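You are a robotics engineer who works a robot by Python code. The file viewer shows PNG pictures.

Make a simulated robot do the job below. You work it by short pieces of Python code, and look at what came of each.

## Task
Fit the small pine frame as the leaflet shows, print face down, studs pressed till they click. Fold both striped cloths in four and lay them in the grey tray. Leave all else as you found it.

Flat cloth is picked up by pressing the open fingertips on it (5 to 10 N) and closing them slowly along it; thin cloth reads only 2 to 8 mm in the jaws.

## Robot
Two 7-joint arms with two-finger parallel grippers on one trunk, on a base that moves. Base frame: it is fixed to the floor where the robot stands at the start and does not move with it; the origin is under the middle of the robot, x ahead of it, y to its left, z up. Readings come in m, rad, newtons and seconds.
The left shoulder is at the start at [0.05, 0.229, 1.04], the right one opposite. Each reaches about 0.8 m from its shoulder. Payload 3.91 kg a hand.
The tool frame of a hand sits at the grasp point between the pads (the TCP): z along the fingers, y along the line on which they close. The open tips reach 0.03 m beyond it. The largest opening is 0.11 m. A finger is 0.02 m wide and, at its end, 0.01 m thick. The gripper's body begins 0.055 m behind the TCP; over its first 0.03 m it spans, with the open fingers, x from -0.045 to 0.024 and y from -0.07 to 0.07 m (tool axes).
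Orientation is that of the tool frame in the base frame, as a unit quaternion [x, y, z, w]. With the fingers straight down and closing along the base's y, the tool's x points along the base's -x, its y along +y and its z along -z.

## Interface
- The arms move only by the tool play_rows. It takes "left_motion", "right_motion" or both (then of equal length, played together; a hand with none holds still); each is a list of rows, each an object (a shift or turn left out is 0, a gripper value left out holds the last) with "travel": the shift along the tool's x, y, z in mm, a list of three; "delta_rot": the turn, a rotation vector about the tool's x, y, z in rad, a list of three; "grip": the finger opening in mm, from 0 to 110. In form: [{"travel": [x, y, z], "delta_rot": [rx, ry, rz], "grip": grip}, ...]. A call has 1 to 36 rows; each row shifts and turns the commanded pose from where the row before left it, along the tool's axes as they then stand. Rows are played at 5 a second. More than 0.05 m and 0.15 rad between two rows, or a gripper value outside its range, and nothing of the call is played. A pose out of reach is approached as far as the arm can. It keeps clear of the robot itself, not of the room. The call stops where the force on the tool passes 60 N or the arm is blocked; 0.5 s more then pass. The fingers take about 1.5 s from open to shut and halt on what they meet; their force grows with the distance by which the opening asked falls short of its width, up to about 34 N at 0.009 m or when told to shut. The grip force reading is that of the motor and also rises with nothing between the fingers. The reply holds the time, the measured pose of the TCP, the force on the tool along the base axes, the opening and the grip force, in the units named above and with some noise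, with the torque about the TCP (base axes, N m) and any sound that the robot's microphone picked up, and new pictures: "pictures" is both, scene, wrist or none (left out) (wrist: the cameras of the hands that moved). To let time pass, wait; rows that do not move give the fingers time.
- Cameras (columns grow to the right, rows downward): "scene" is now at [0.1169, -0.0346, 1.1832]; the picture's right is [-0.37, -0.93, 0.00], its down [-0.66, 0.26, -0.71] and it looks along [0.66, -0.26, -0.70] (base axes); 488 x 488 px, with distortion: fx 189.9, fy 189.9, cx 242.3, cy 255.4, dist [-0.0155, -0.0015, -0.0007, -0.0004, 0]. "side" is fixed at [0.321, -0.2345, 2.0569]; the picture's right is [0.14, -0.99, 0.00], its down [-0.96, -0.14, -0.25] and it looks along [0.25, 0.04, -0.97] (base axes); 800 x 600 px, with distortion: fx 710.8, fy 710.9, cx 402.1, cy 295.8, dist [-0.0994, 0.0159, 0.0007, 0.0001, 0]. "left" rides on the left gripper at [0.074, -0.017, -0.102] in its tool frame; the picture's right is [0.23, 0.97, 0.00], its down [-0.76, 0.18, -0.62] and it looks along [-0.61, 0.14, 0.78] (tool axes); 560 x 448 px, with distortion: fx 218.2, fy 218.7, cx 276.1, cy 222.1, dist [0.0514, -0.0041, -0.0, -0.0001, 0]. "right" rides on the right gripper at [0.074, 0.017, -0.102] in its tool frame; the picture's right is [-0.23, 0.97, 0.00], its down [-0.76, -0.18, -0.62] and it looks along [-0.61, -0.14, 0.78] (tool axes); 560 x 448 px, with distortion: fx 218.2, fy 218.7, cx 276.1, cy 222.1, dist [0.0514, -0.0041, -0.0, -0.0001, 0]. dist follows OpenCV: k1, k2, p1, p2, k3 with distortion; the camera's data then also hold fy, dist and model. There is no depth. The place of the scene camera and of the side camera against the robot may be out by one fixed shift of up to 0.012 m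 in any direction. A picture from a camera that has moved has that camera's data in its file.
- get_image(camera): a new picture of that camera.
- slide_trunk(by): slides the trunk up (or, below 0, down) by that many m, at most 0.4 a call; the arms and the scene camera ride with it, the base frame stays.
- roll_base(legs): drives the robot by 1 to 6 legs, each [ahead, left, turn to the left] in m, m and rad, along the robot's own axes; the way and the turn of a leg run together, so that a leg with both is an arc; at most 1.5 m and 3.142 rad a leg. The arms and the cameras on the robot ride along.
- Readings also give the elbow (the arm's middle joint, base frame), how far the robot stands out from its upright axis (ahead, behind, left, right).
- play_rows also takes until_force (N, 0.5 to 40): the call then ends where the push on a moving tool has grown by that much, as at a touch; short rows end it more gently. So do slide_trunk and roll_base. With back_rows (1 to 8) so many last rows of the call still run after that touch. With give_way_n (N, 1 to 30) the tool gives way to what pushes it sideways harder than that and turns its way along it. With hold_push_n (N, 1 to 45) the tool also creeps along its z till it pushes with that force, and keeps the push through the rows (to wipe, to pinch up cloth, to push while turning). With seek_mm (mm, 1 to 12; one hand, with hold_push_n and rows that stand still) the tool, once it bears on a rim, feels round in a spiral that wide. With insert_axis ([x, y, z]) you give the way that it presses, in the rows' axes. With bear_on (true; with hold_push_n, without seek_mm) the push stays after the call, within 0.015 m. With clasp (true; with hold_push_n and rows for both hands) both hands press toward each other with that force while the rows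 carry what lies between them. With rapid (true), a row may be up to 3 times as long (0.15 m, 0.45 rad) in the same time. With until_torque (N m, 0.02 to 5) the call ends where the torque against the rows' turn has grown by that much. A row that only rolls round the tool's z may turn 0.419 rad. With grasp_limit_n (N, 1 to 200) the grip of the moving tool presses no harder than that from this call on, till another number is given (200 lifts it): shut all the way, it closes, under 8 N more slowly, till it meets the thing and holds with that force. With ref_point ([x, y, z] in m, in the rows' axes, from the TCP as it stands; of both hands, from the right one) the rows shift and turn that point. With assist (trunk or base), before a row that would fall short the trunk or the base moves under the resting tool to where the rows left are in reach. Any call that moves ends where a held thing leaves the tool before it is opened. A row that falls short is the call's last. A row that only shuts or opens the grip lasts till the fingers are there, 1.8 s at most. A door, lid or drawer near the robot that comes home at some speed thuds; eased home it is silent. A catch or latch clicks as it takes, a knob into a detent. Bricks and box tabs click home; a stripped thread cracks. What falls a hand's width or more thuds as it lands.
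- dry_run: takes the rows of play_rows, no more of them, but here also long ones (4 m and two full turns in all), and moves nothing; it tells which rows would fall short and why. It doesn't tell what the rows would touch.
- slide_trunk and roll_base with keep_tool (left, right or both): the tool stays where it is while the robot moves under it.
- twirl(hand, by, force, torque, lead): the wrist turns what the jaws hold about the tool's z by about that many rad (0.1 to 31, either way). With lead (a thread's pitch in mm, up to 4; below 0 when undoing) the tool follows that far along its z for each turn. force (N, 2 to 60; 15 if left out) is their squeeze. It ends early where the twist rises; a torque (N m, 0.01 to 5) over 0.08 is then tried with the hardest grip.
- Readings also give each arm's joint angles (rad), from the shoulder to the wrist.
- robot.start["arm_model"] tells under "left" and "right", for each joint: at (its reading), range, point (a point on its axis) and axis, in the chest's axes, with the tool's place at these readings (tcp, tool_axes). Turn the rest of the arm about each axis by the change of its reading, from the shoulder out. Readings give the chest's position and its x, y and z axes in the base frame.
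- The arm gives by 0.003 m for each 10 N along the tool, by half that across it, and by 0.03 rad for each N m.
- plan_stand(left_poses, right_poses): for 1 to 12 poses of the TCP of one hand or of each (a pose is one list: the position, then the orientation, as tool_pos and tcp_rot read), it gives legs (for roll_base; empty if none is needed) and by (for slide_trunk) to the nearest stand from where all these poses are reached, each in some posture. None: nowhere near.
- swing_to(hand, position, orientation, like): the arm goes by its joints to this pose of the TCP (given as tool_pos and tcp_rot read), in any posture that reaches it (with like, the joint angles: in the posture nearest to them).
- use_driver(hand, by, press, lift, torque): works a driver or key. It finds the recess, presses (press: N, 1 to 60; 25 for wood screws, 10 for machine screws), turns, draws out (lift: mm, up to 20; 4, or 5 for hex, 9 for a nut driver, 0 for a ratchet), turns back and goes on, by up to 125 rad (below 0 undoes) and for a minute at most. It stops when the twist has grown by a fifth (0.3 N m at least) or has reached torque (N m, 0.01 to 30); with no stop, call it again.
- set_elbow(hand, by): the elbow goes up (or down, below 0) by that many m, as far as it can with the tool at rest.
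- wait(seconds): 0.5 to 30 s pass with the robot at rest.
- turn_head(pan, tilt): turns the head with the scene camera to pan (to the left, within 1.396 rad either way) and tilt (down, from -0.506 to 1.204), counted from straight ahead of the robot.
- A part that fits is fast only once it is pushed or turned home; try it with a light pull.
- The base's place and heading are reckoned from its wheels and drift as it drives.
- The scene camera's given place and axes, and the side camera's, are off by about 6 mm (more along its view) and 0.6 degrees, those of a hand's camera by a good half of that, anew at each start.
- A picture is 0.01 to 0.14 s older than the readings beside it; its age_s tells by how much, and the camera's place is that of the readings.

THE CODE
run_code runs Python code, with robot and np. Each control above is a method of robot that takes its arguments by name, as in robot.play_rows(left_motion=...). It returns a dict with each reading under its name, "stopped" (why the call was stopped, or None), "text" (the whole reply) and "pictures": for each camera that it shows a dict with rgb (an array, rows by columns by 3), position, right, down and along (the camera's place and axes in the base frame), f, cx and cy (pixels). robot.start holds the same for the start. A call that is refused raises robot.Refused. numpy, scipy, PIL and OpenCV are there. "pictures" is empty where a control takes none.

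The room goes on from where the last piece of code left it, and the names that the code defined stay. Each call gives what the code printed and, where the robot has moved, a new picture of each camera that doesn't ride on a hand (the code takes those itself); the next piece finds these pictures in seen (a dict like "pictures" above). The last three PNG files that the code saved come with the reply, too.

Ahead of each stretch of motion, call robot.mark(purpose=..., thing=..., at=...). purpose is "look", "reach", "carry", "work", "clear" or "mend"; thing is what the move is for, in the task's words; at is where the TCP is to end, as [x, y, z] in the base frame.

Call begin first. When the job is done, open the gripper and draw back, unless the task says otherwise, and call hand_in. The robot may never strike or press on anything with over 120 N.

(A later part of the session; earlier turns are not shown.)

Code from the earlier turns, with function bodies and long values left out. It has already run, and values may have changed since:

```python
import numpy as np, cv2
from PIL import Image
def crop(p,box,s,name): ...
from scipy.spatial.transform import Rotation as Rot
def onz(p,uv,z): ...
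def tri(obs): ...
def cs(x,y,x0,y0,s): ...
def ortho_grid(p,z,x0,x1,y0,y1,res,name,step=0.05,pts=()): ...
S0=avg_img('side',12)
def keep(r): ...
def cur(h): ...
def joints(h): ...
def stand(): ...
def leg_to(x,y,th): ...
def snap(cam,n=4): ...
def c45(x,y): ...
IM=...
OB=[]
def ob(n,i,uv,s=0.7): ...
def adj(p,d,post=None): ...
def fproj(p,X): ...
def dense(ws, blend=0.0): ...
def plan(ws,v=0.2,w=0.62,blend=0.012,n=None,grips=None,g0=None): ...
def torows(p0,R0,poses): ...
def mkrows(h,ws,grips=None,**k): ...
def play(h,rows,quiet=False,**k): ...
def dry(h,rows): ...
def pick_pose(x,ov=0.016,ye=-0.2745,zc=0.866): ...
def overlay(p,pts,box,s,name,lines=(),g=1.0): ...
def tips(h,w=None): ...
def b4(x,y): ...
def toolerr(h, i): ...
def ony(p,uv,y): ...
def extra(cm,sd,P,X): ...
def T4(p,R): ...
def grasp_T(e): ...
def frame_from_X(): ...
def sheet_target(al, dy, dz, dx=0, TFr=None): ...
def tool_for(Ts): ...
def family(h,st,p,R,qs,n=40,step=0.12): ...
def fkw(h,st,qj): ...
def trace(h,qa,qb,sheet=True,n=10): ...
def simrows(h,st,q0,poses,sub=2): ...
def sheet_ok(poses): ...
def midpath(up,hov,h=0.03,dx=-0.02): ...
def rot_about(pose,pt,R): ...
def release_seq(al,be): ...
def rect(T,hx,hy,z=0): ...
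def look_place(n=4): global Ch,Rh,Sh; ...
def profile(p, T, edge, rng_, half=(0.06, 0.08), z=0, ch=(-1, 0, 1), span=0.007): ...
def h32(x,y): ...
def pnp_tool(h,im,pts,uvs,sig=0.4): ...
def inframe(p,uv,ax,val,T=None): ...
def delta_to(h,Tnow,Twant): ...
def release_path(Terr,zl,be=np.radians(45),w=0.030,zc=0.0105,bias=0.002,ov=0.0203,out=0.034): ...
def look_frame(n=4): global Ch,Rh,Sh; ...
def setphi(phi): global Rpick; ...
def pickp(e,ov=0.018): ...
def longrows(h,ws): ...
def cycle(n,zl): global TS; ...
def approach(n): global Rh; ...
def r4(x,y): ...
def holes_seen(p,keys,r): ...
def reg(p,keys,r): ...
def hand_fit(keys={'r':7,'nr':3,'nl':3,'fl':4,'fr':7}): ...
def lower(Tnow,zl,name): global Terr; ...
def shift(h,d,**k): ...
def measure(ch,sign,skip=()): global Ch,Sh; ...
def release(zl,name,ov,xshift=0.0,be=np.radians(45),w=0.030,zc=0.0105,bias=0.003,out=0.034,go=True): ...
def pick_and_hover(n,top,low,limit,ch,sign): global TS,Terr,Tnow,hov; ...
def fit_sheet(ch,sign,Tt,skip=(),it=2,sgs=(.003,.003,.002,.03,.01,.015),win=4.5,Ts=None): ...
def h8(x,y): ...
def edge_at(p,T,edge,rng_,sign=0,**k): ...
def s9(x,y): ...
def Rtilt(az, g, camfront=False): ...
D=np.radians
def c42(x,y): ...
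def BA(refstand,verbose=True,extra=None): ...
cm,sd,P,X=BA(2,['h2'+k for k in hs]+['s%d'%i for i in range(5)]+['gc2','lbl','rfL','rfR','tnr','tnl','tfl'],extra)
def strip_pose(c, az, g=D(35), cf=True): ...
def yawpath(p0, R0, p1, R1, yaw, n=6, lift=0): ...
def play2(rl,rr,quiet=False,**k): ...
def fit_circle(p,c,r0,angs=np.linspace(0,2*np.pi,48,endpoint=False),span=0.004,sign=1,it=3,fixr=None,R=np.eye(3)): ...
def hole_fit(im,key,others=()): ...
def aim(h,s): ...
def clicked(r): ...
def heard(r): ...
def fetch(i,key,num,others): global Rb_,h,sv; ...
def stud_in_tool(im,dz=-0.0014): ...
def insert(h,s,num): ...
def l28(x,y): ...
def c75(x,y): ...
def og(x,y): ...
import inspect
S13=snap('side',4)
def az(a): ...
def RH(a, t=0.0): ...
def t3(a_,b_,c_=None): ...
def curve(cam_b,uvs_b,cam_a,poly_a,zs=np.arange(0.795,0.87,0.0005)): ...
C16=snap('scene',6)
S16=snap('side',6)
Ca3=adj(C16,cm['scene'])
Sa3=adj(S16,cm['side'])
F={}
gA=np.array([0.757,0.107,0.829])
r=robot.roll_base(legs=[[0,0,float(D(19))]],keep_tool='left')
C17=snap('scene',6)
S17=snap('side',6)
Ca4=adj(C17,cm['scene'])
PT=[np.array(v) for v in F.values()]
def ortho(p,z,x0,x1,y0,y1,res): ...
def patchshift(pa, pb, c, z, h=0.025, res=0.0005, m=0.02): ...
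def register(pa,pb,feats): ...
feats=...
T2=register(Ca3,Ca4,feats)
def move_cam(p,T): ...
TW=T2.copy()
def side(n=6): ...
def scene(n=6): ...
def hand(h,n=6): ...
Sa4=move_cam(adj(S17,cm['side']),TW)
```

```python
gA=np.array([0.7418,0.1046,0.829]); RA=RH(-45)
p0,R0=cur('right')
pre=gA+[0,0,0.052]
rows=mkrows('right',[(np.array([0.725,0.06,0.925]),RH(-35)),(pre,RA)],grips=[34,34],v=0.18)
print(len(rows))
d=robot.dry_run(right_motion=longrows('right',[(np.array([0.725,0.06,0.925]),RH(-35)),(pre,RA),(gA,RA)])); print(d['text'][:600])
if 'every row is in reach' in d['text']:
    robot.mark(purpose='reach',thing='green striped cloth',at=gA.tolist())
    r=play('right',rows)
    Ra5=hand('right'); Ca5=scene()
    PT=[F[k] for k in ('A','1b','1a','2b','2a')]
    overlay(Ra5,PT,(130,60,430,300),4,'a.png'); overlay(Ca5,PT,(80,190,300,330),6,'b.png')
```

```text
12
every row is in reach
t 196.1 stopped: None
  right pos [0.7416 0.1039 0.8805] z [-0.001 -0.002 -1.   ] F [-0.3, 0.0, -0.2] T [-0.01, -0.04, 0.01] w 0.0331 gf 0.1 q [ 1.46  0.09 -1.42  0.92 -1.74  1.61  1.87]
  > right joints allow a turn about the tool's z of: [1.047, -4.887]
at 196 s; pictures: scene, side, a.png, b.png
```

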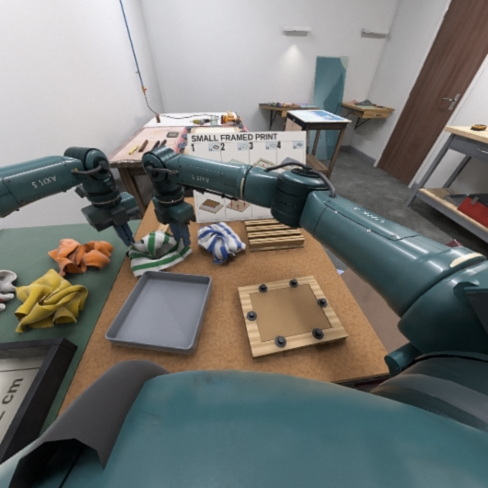

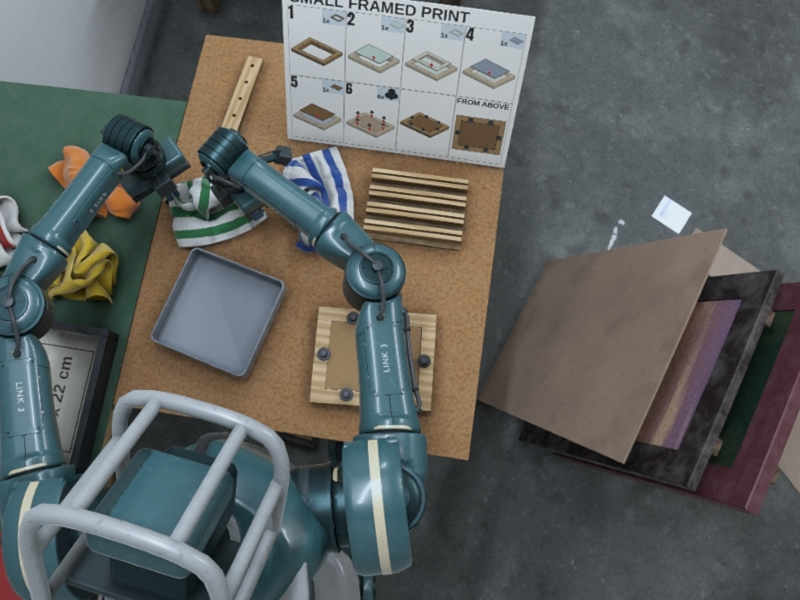

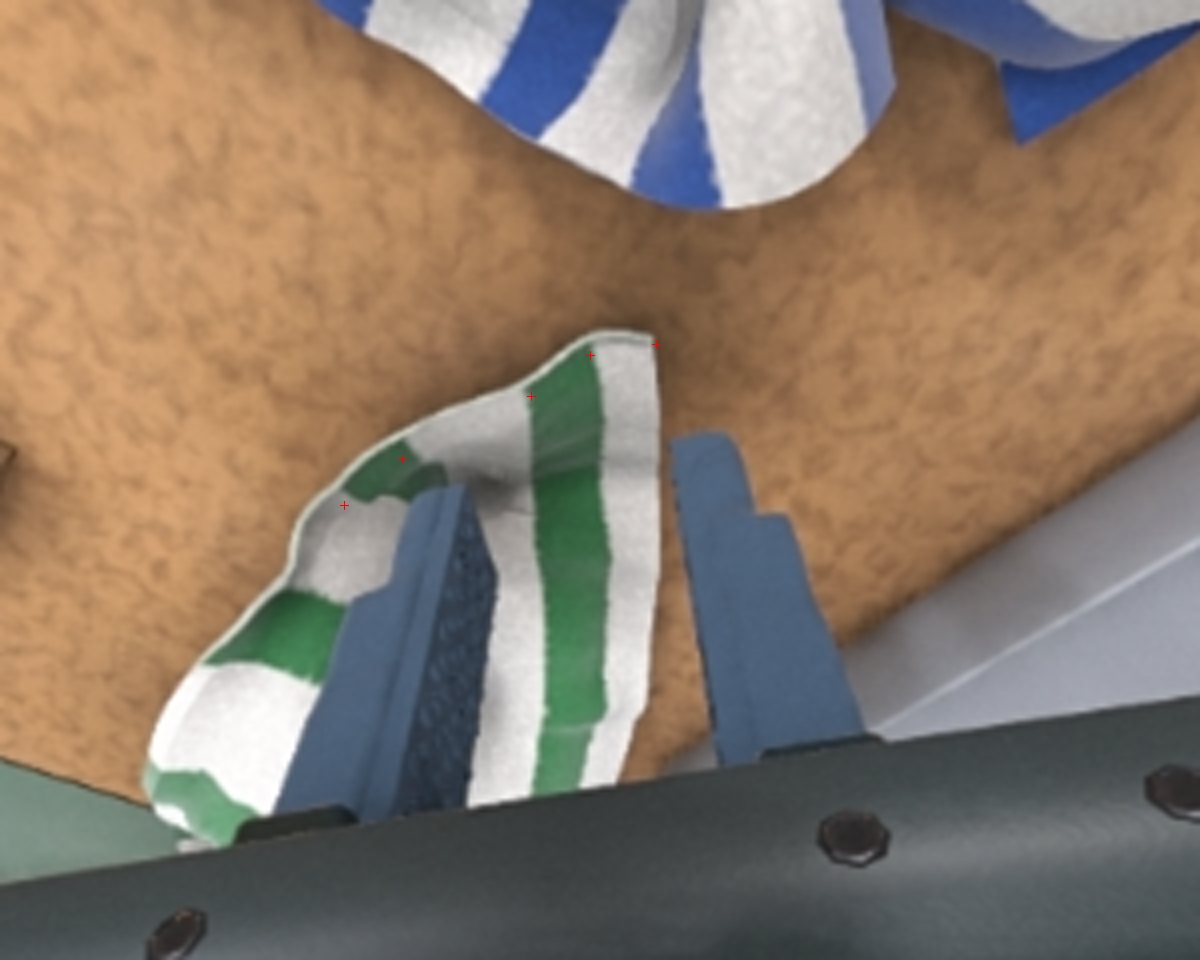

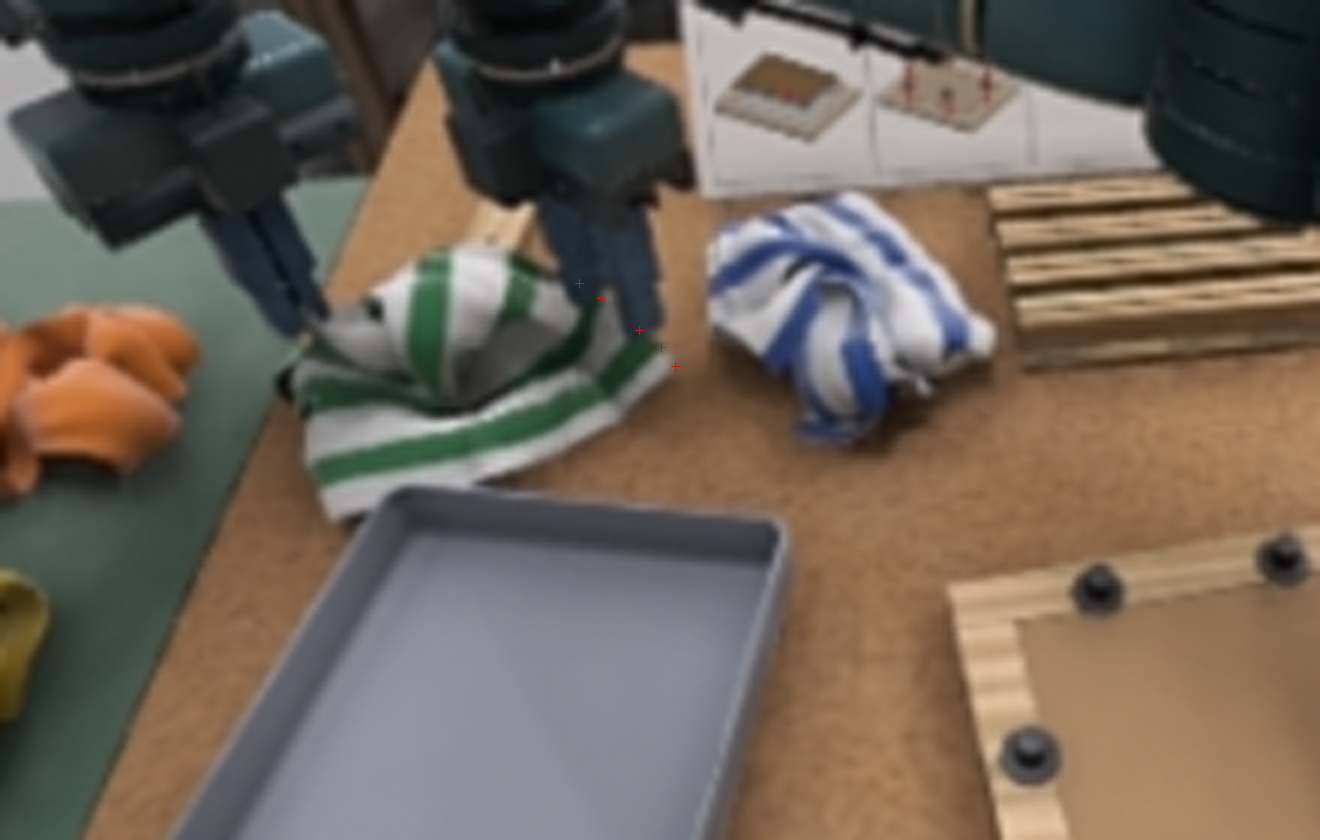

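```python
p0,R0=cur('right')
for uv,z in [((657,345),0.817),((660,450),0.812),((657,600),0.806)]:
    X=onz(Ra5,cs(*uv,130,60,4),z); print(np.round(R0.T@(X-p0),4))
gA=np.array([0.7418,0.1046,0.829])+0.003*az(45)
rows=mkrows('right',[(gA+[0,0,0.006],RA)],v=0.08)
r=play('right',rows,quiet=True)
rows=[{'travel':[0,0,2.0]} for _ in range(7)]
r=play('right',rows,until_force=4)
Ra6=hand('right',4); crop(Ra6,(130,60,430,300),4,'a.png')
```

```text
[0.0133 0.0176 0.0635]
[-0.0107  0.0145  0.0685]
[-0.0535  0.0067  0.0745]
t 199.1 stopped: stopped in row 6 (right hand): the force on the tool changed by as much as was asked; the commanded pose now lies on the row's line, as far along as the tool got
  right pos [0.7434 0.107  0.8287] z [ 0. -0. -1.] F [-0.3, -0.2, 0.4] T [0.01, -0.05, 0.0] w 0.0331 gf 0.1 q [ 1.38  0.06 -1.46  0.86 -1.78  1.52  1.84]
  > right joints allow a turn about the tool's z of: [1.222, -4.712]
  > stopped in row 6 (right hand): the force on the tool changed by as much as was asked; the commanded pose now lies on the row's line, as far along as the tool got
at 199 s; pictures: scene, side, a.png
```

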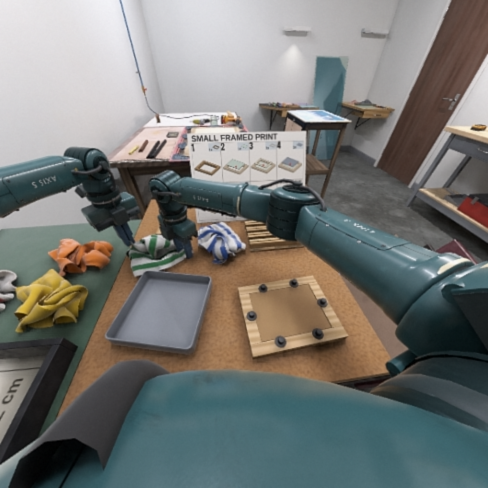

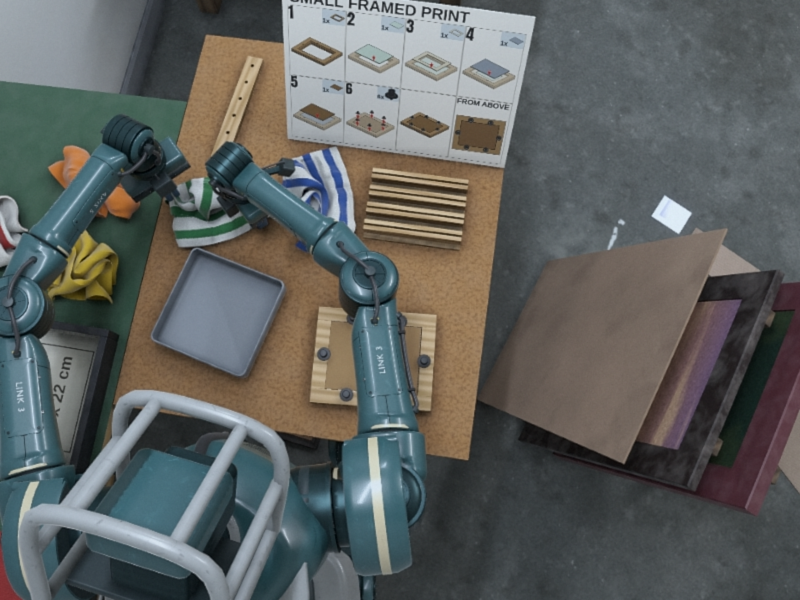

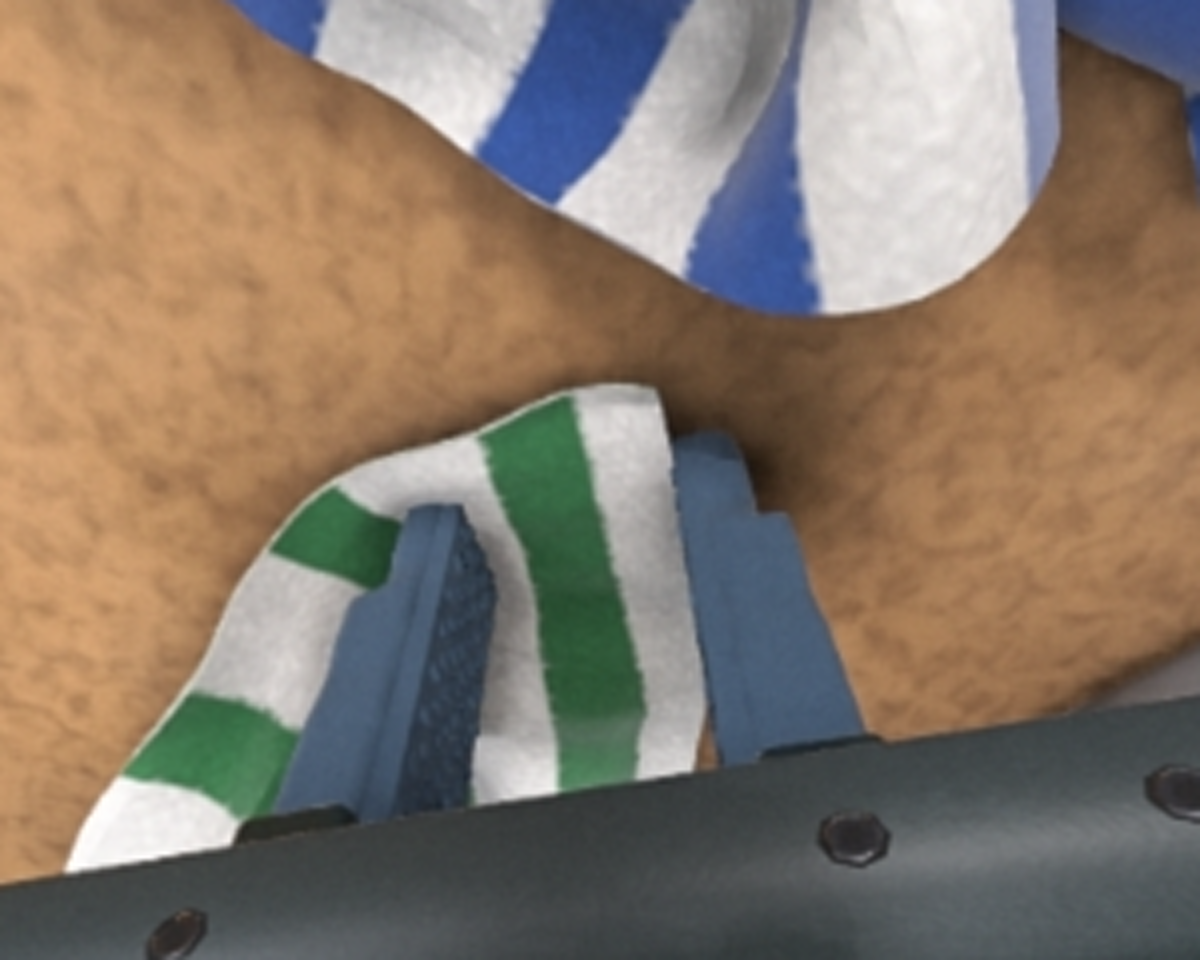

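```python
robot.mark(purpose='work',thing='green striped cloth',at=cur('right')[0].tolist())
rows=[{},{}]+[{'grip':g} for g in (28,22,16)]+[{'grip':0},{},{}]
r=play('right',rows,hold_push_n=5)
Ra7=hand('right',4); crop(Ra7,(130,60,430,300),4,'a.png')
```

```text
t 202.0 stopped: None
  right pos [0.7435 0.1074 0.8284] z [-0.     0.004 -1.   ] F [-2.3, 1.4, 4.1] T [-0.05, -0.11, 0.01] w 0.0023 gf 22.3 q [ 1.38  0.06 -1.46  0.86 -1.78  1.52  1.83]
  > right joints allow a turn about the tool's z of: [1.222, -4.712]
at 202 s; pictures: scene, side, a.png
```

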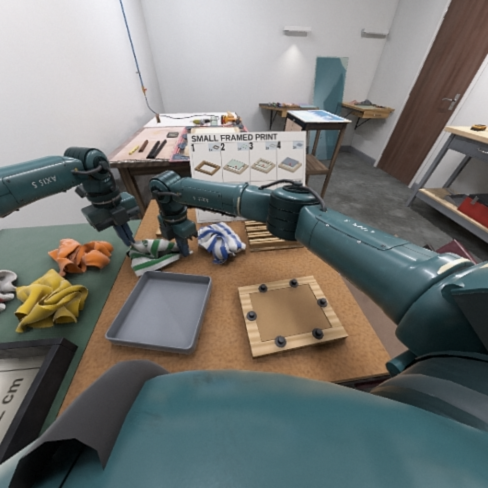

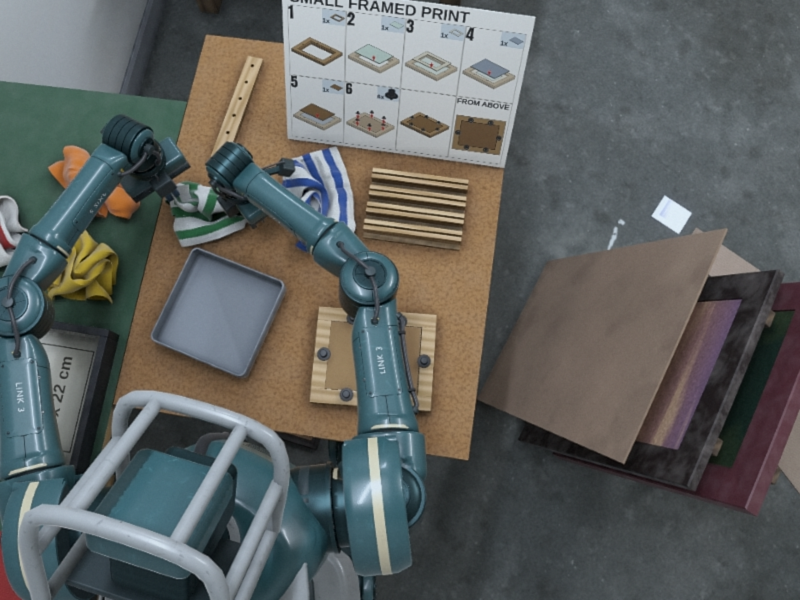

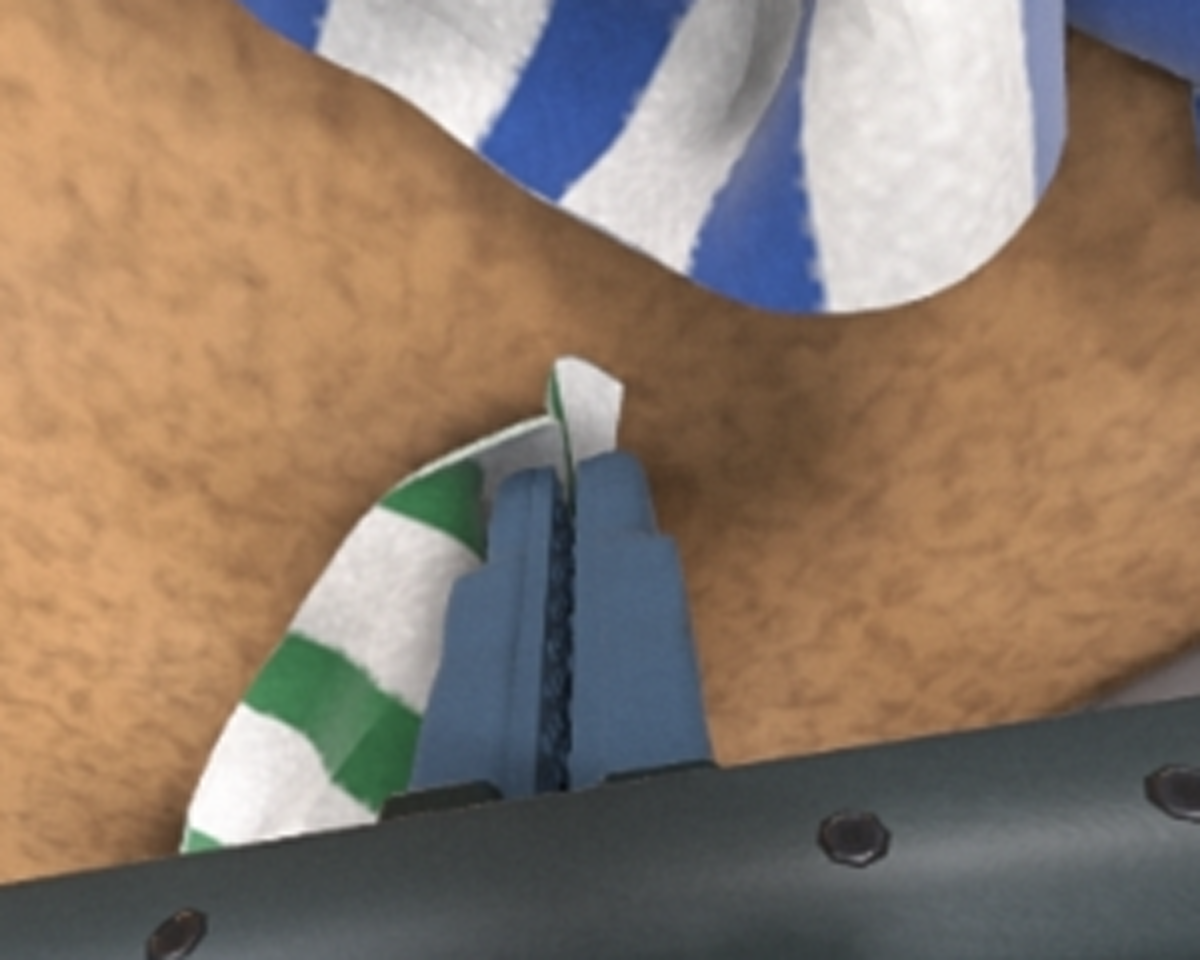

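```python
def both(wl,wr,n,gl=None,gr=None):
    return mkrows('left',wl,grips=gl,n=n), mkrows('right',wr,grips=gr,n=n)
pl,Rl=cur('left'); pr,Rr_=cur('right')
wl=[(np.array([0.742,0.262,0.935]),RH(30,5)),(np.array([0.73,0.262,1.02]),RH(8,15)),(np.array([0.71,0.255,1.13]),RH(2,25))]
wr=[(np.array([0.743,0.095,0.90]),RH(-30,5)),(np.array([0.733,0.080,1.01]),RH(-6,15)),(np.array([0.715,0.070,1.13]),RH(2,25))]
rl,rr=both(wl,wr,16)
# separation along the way
def roll(h,rows):
    p,R=cur(h); out=[]
    for r_ in rows:
        p=p+R@np.array(r_.get('travel',[0,0,0]))/1000; R=R@Rot.from_rotvec(r_.get('delta_rot',[0,0,0])).as_matrix(); out.append((p,R))
    return out
sep=[np.linalg.norm((a[0]+0.029*a[1][:,2])-(b[0]+0.029*b[1][:,2])) for a,b in zip(roll('left',rl),roll('right',rr))]
print(np.round(sep,3))
d=robot.dry_run(left_motion=rl,right_motion=rr); print(d['text'][:500])
if 'every row is in reach' in d['text'] and max(sep)<0.192:
    robot.mark(purpose='work',thing='green striped cloth',at=wr[-1][0].tolist())
    r=play2(rl,rr)
    Ca8=scene(); La8=hand('left',4); Ra8=hand('right',4)
    crop(Ca8,(0,60,300,360),4,'a.png')
    Image.fromarray(np.hstack([La8['rgb'],Ra8['rgb']]).astype(np.uint8)).save('b.png')
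ortho_grid(move_cam(Sa3,TW),0.80,0.38,0.95,-0.36,0.32,0.0006,'c.png')
```

```text
[0.164 0.165 0.167 0.17  0.173 0.175 0.177 0.179 0.182 0.184 0.184 0.185 0.185 0.185 0.185 0.185]
every row is in reach
t 205.6 stopped: None
  left pos [0.7107 0.2547 1.1301] z [ 0.418  0.016 -0.908] F [0.1, -0.5, 1.3] T [0.05, 0.09, 0.07] w 0.0025 gf 34.0 q [ 2.04  0.45 -1.64  1.28 -1.45  1.47  0.61]
  right pos [0.7148 0.0711 1.1277] z [ 0.424  0.005 -0.906] F [-0.4, 0.3, -0.8] T [-0.04, -0.1, -0.04] w 0.0021 gf 20.9 q [ 1.94  0.26 -1.42  1.34 -1.71  1.78  1.28]
  > left joints allow a turn about the tool's z of: [3.491, -2.443]
  > right joints allow a turn about the tool's z of: [1.745, -4.189]
  elbows [0.3821, 0.3991, 1.2221] [0.5729, -0.2089, 1.2039] chest z 1.0924
Traceback (most recent call last):
  File "code95", line 23, in <module>
    ortho_grid(move_cam(Sa3,TW),0.80,0.38,0.95,-0.36,0.32,0.0006,'c.png')
    ~~~~~~~~~~^^^^^^^^^^^^^^^^^^^^^^^^^^^^^^^^^^^^^^^^^^^^^^^^^^^^^^^^^^^
  File "code4", line 35, in ortho_grid
    Image.fromarray(im).save(name)
    ~~~~~~~~~~~~~~~^^^^
TypeError: Cannot handle this data type: (1, 1, 3), <f4
at 207 s; pictures: scene, side, a.png, b.png
```

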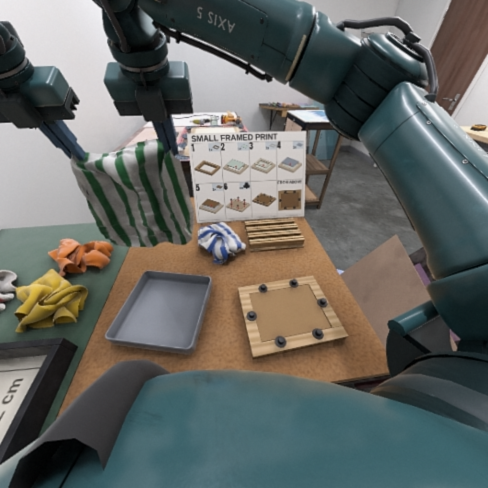

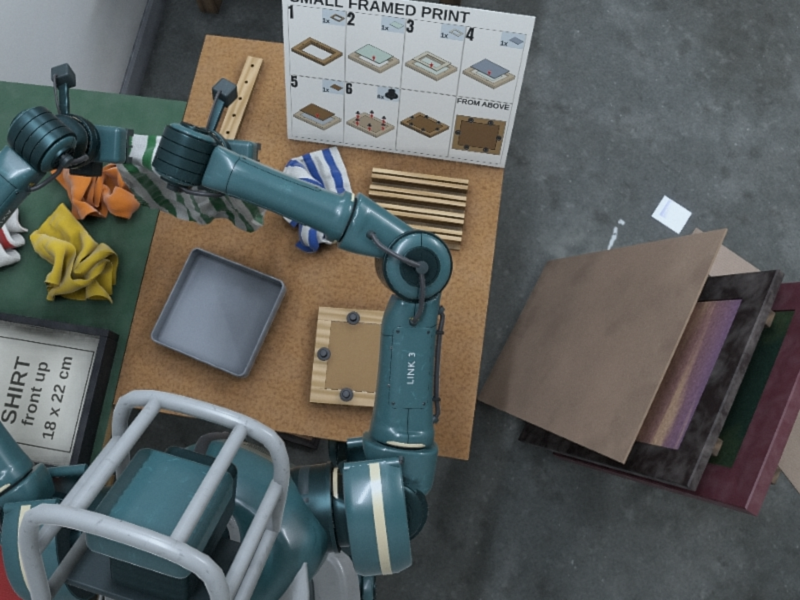

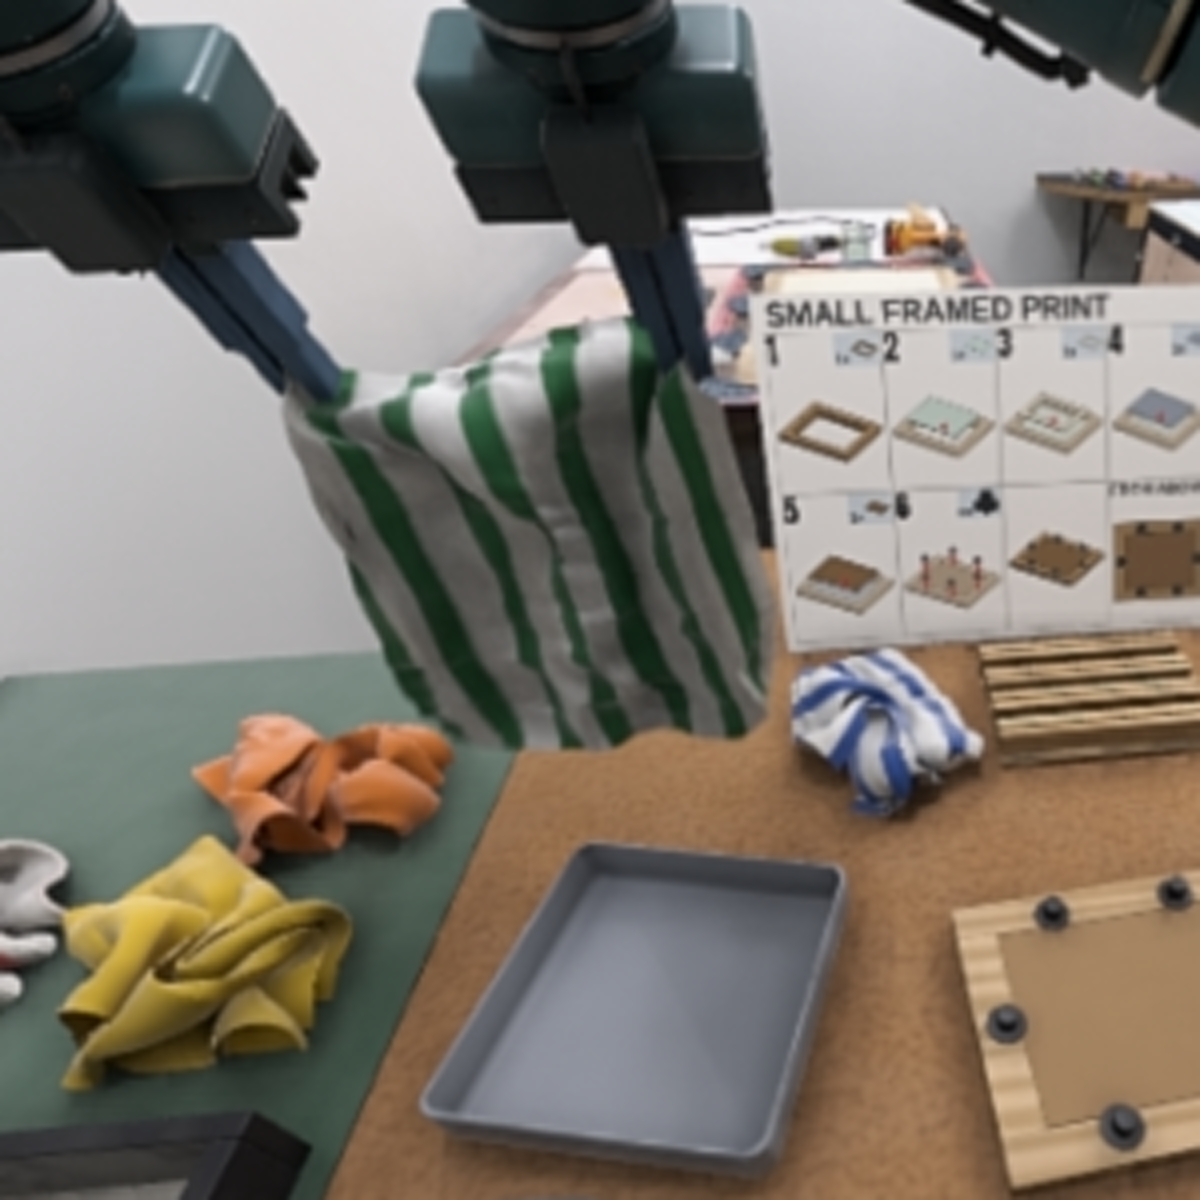

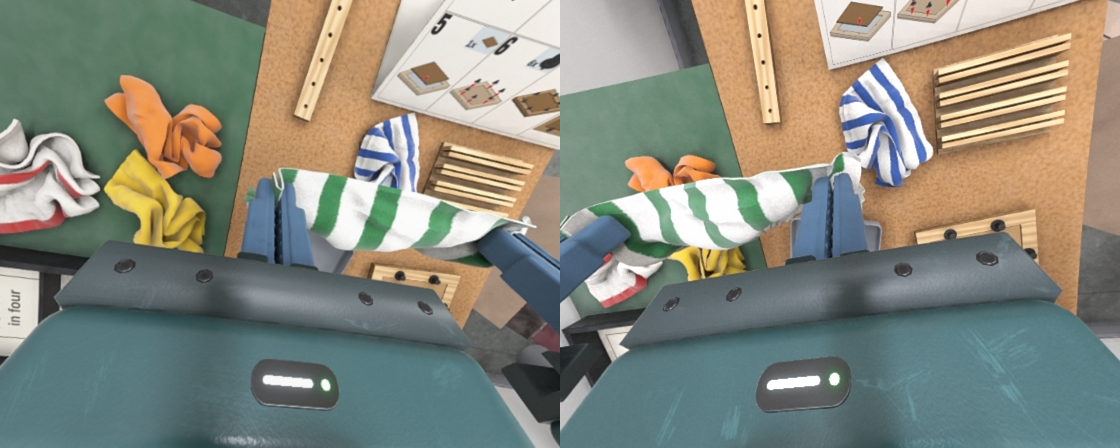

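```python
Ca8=scene(12); Sa8=side(8)
def show_crop(p,box,s,name,g=1.0):
    a=np.clip(p['rgb'],0,255)/255.
    im=Image.fromarray((255*a**g).astype(np.uint8)).crop(box); im=im.resize((int(im.width*s),int(im.height*s)),Image.LANCZOS); im.save(name)
show_crop(Ca8,(60,125,205,260),8,'a.png',0.6)
show_crop(Sa8,(105,115,285,245),7,'b.png',0.7)
def onx(p,uv,x):
    o=np.array(p['position']); d=onz(p,uv,0.5)-o
    if d@np.array(p['along'])<0: d=-d
    return o+d*(x-o[0])/d[0]
for uv in [(765,720),(600,750),(450,745),(715,400),(285,405)]:
    print(uv,[np.round(onx(Ca8,cs(*uv,0,60,4),x),3) for x in (0.69,0.72)])
def omap(p,z,x0,x1,y0,y1,res,name,step=0.05,pts=(),g=1.0):
    im=(255*(np.clip(ortho(p,z,x0,x1,y0,y1,res),0,255)/255.)**g).astype(np.uint8).copy()
    for x in np.arange(np.ceil(x0/step)*step,x1,step):
        v=int(round((x1-x)/res)); cv2.line(im,(0,v),(im.shape[1],v),(255,255,0),1); cv2.putText(im,'%.2f'%x,(2,v-2),0,0.45,(255,0,0),1)
    for y in np.arange(np.ceil(y0/step)*step,y1,step):
        u=int(round((y1-y)/res)); cv2.line(im,(u,0),(u,im.shape[0]),(255,255,0),1); cv2.putText(im,'%.2f'%y,(u+2,12),0,0.45,(255,0,0),1)
    for P in pts: cv2.drawMarker(im,(int(round((y1-P[1])/res)),int(round((x1-P[0])/res))),(255,0,0),0,12,1)
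    Image.fromarray(im).save(name)
omap(move_cam(Sa3,TW),0.81,0.38,0.95,-0.36,0.32,0.0006,'c.png')
```

```text
(765, 720) [array([0.69 , 0.067, 0.901]), array([0.72 , 0.073, 0.877])]
(600, 750) [array([0.69 , 0.176, 0.886]), array([0.72 , 0.191, 0.86 ])]
(450, 745) [array([0.69 , 0.264, 0.9  ]), array([0.72 , 0.286, 0.875])]
(715, 400) [array([0.69 , 0.054, 1.098]), array([0.72 , 0.06 , 1.088])]
(285, 405) [array([0.69 , 0.244, 1.104]), array([0.72 , 0.264, 1.095])]
at 207 s; pictures: a.png, b.png, c.png
```

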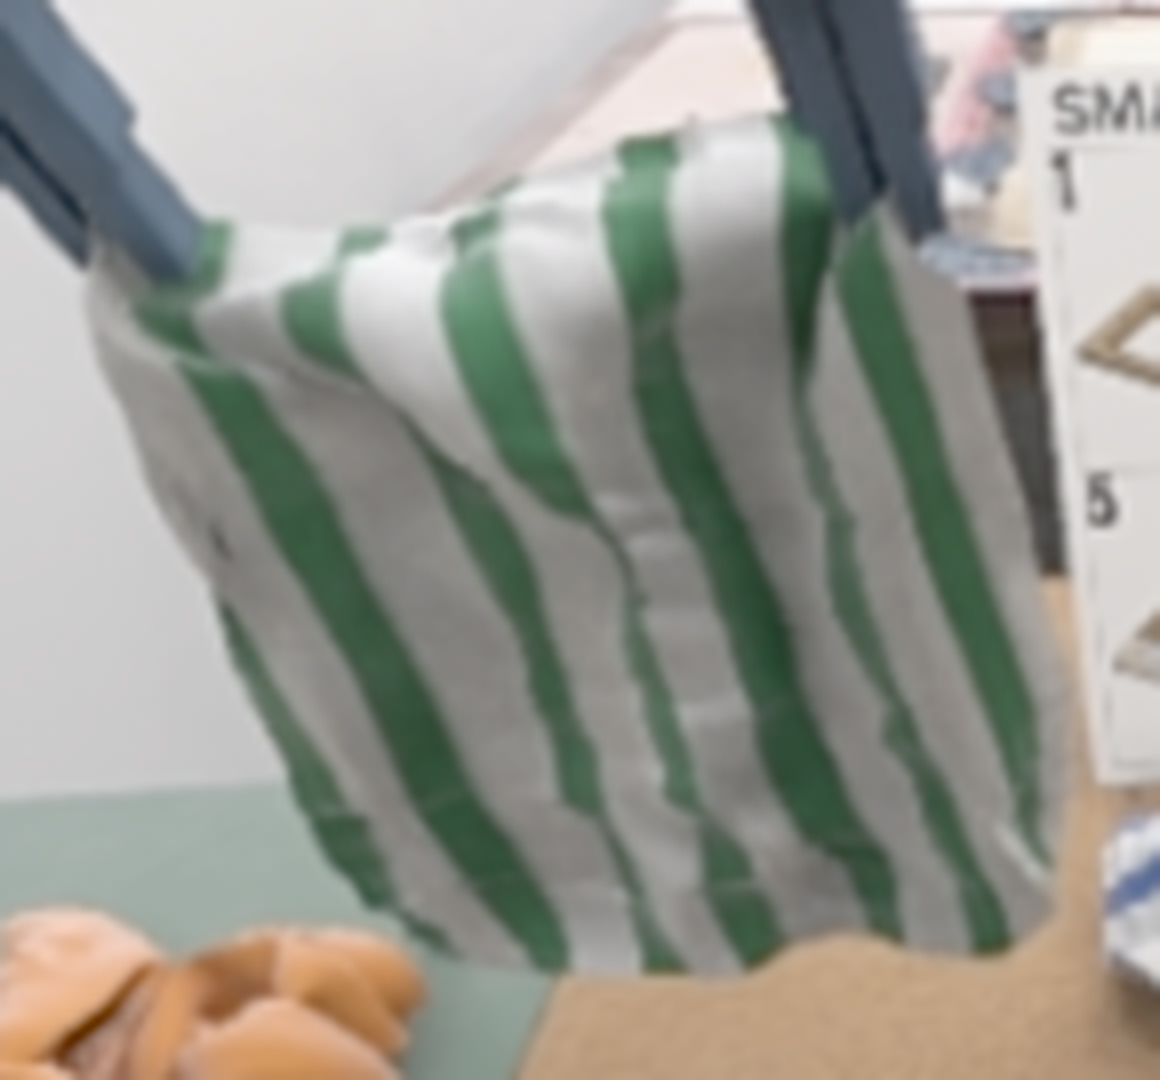

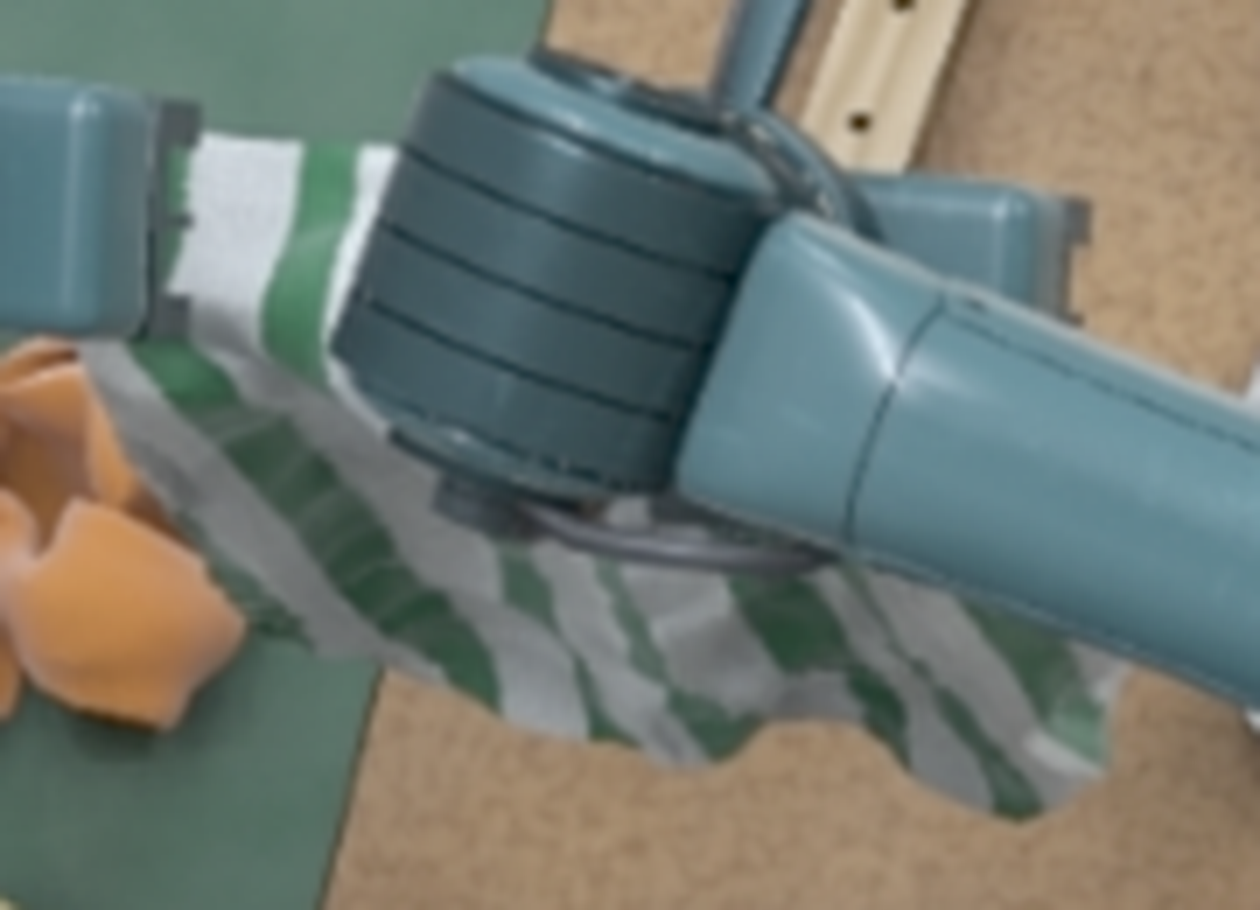

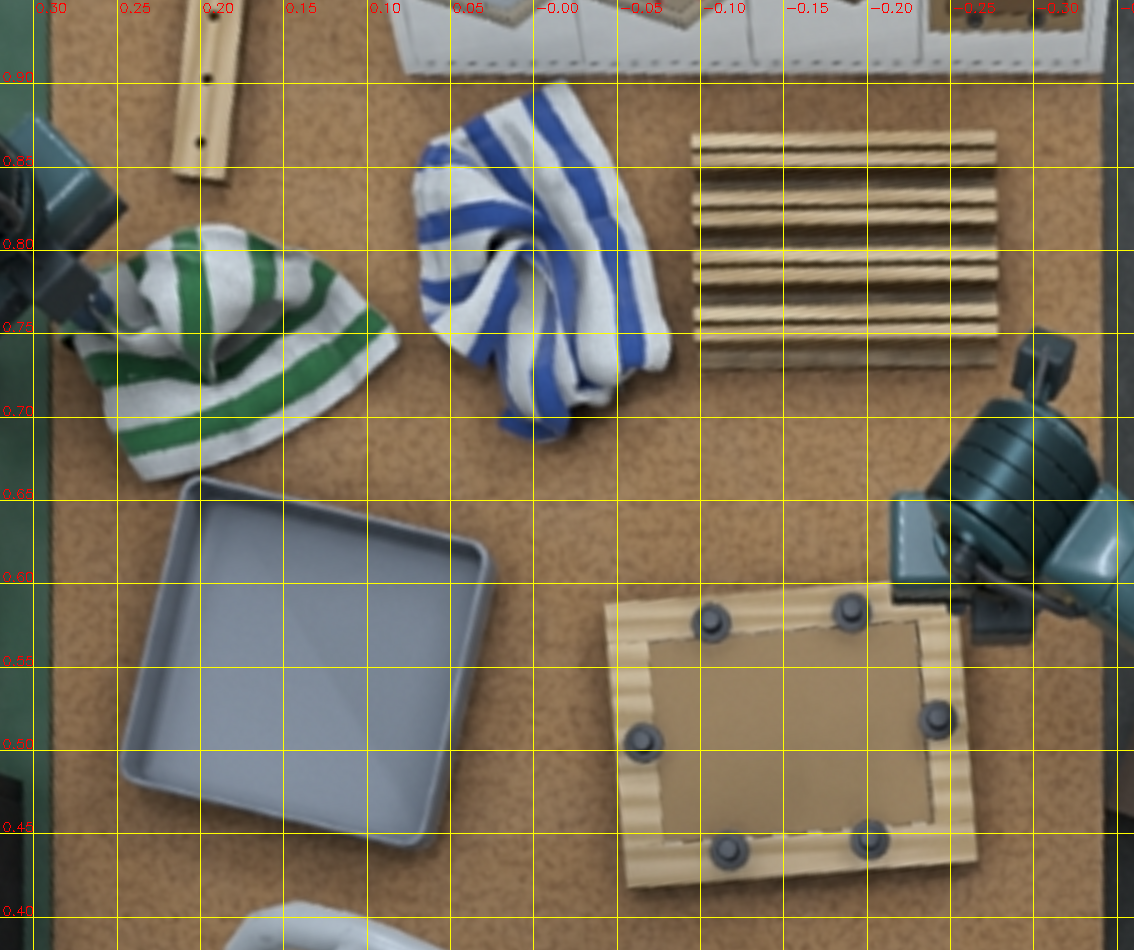

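```python
for n,c_,s_ in [('s2 bot',(992,955),(1015,818)),('s3 bot',(885,942),(895,752)),('s4 bot',(760,965),(735,755)),('s5 bot',(665,972),(605,742)),('s6 bot',(550,970),(490,702)),('s7 bot',(440,950),(300,645)),('s1 bot',(1048,865),(1100,765)),('s3 kink',(830,850),(850,670)),('s6 top',(160,320),(165,360))]:
    p,e=tri([(Ca8,cs(*c_,60,125,8)),(Sa8,cs(*s_,105,115,7))]); print(n,np.round(p,4),np.round(e,1))
La8=hand('left',8); Ra8=hand('right',8)
show_crop(La8,(220,140,560,300),4,'a.png',0.9); show_crop(Ra8,(0,130,340,300),4,'b.png',0.9)
```

```text
s2 bot [0.6816 0.0861 0.8958] [0.2 0.2]
s3 bot [0.695  0.1214 0.8931] [0.9 0.9]
s4 bot [0.6886 0.1607 0.8928] [0.5 0.5]
s5 bot [0.6872 0.1918 0.894 ] [1.3 1.3]
s6 bot [0.6928 0.2262 0.8937] [1.6 1.6]
s7 bot [0.7019 0.2696 0.8974] [5.4 5.4]
s1 bot [0.6887 0.0619 0.9246] [1.2 1.2]
s3 kink [0.7033 0.1291 0.9254] [3.1 3.1]
s6 top [0.692  0.233  1.0961] [0.8 0.8]
at 207 s; pictures: a.png, b.png
```

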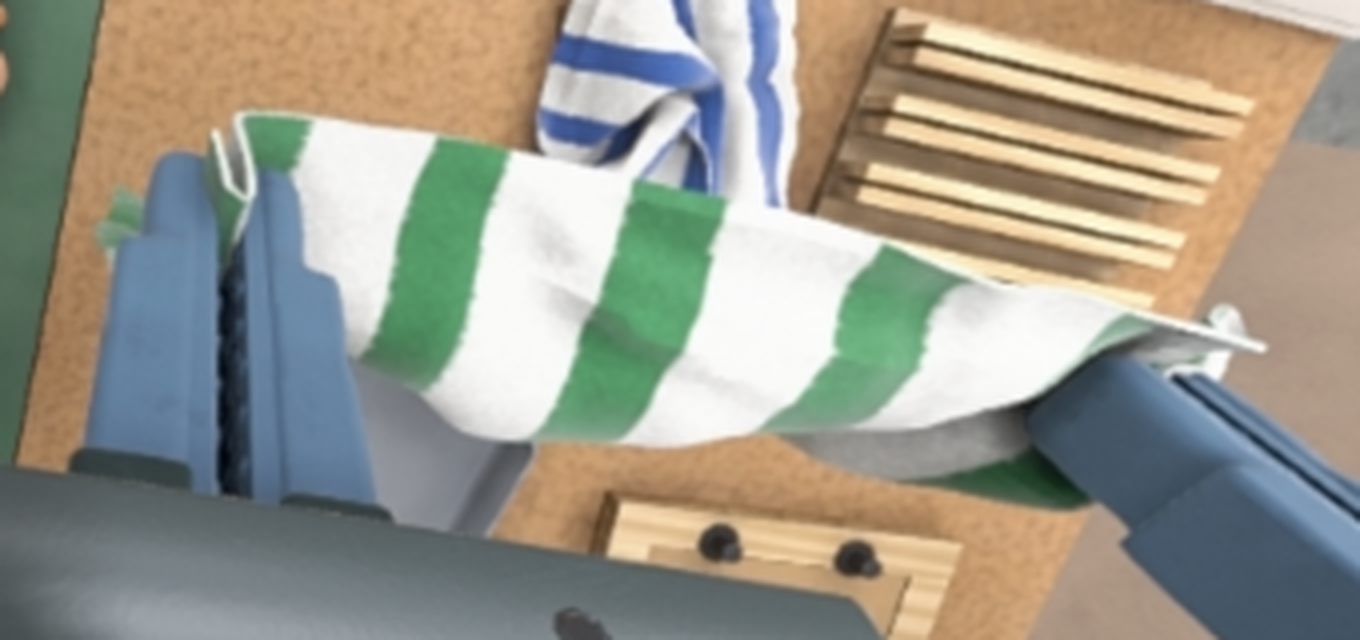

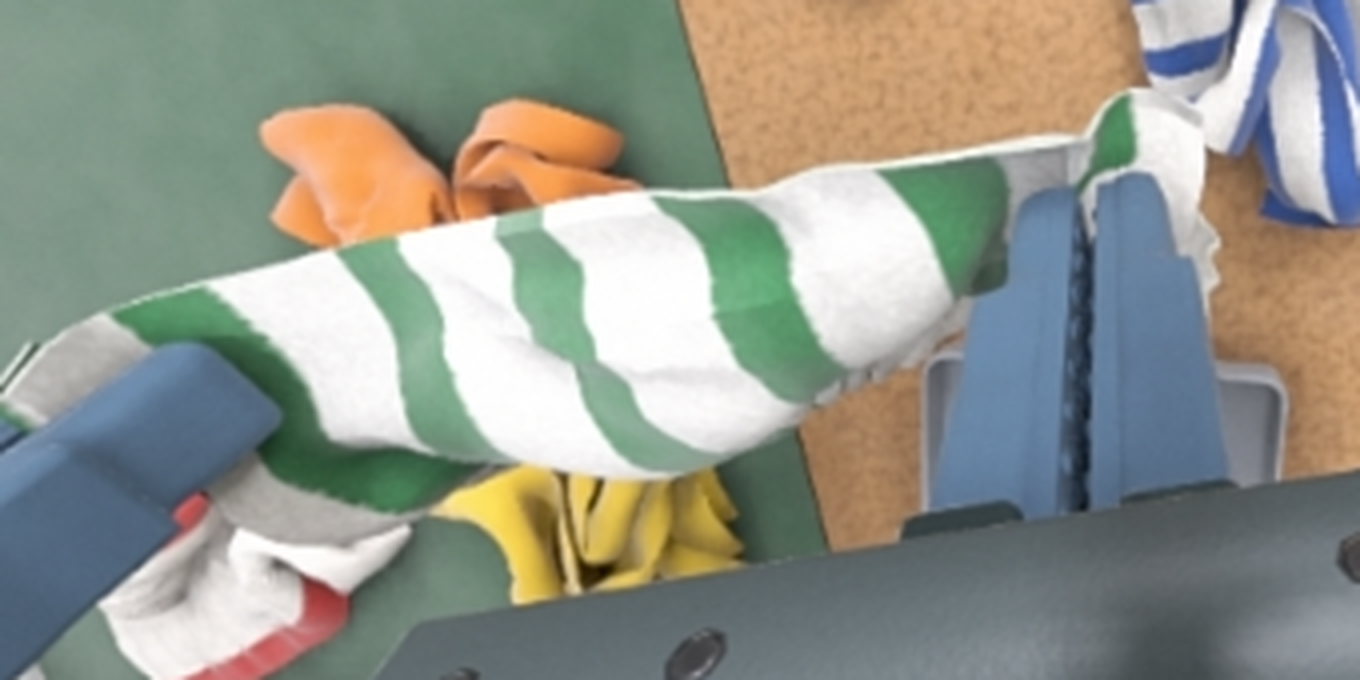

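```python
Sa13=move_cam(adj(S13,cm['side']),TW)
omap(Ra8,0.80,0.62,0.92,-0.05,0.45,0.0005,'a.png')
omap(La8,0.80,0.62,0.92,-0.05,0.45,0.0005,'b.png')
omap(move_cam(adj(S0,cm['side']),TW),0.81,0.62,0.92,-0.05,0.45,0.0005,'c.png')
TIP=0.029
def tp(tip,R): return (np.array(tip,float)-TIP*R[:,2],R)
def pair(x,z,pitch,yc,sep,yaw=0.):
    R=RH(yaw,pitch); e=az(yaw+90)
    c=np.array([x,yc,z]); return tp(c+e*sep/2,R),tp(c-e*sep/2,R)
W=[pair(0.80,1.085,45,0.208,0.188),pair(0.838,1.03,55,0.208,0.189),pair(0.78,0.975,35,0.208,0.189),pair(0.715,0.925,10,0.208,0.189),pair(0.76,0.89,20,0.208,0.189),pair(0.81,0.815,25,0.208,0.189)]
for h,i in (('left',0),('right',1)):
    d=robot.dry_run(**{h+'_motion':longrows(h,[w[i] for w in W])}); print(h,d['text'][:500])
    q,err=simrows(h,stand(),joints(h),[w[i] for w in W],sub=6); print(np.round(q,2),err)
```

```text
left every row is in reach
[[ 1.92  0.55 -1.67  1.3  -1.7   1.05  0.57]
 [ 1.8   0.55 -1.73  1.33 -1.97  0.77  0.75]
 [ 1.82  0.56 -1.77  1.35 -1.68  1.03  0.6 ]
 [ 1.8   0.49 -1.81  1.23 -1.41  1.36  0.46]
 [ 1.72  0.47 -1.83  1.19 -1.53  1.13  0.48]
 [ 1.54  0.32 -1.84  0.91 -1.59  0.93  0.38]] 0.0008547917028593348
right every row is in reach
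[[ 1.9   0.15 -1.57  1.26 -2.05  1.55  1.34]
 [ 1.8   0.17 -1.7   1.31 -2.28  1.4   1.49]
 [ 1.74  0.18 -1.61  1.33 -2.01  1.5   1.42]
 [ 1.64  0.16 -1.52  1.23 -1.7   1.61  1.33]
 [ 1.6   0.16 -1.6   1.21 -1.88  1.47  1.33]
 [ 1.47  0.09 -1.68  0.99 -2.01  1.26  1.27]] 0.0003738542249835378
at 207 s; pictures: scene, side, a.png, b.png, c.png
```

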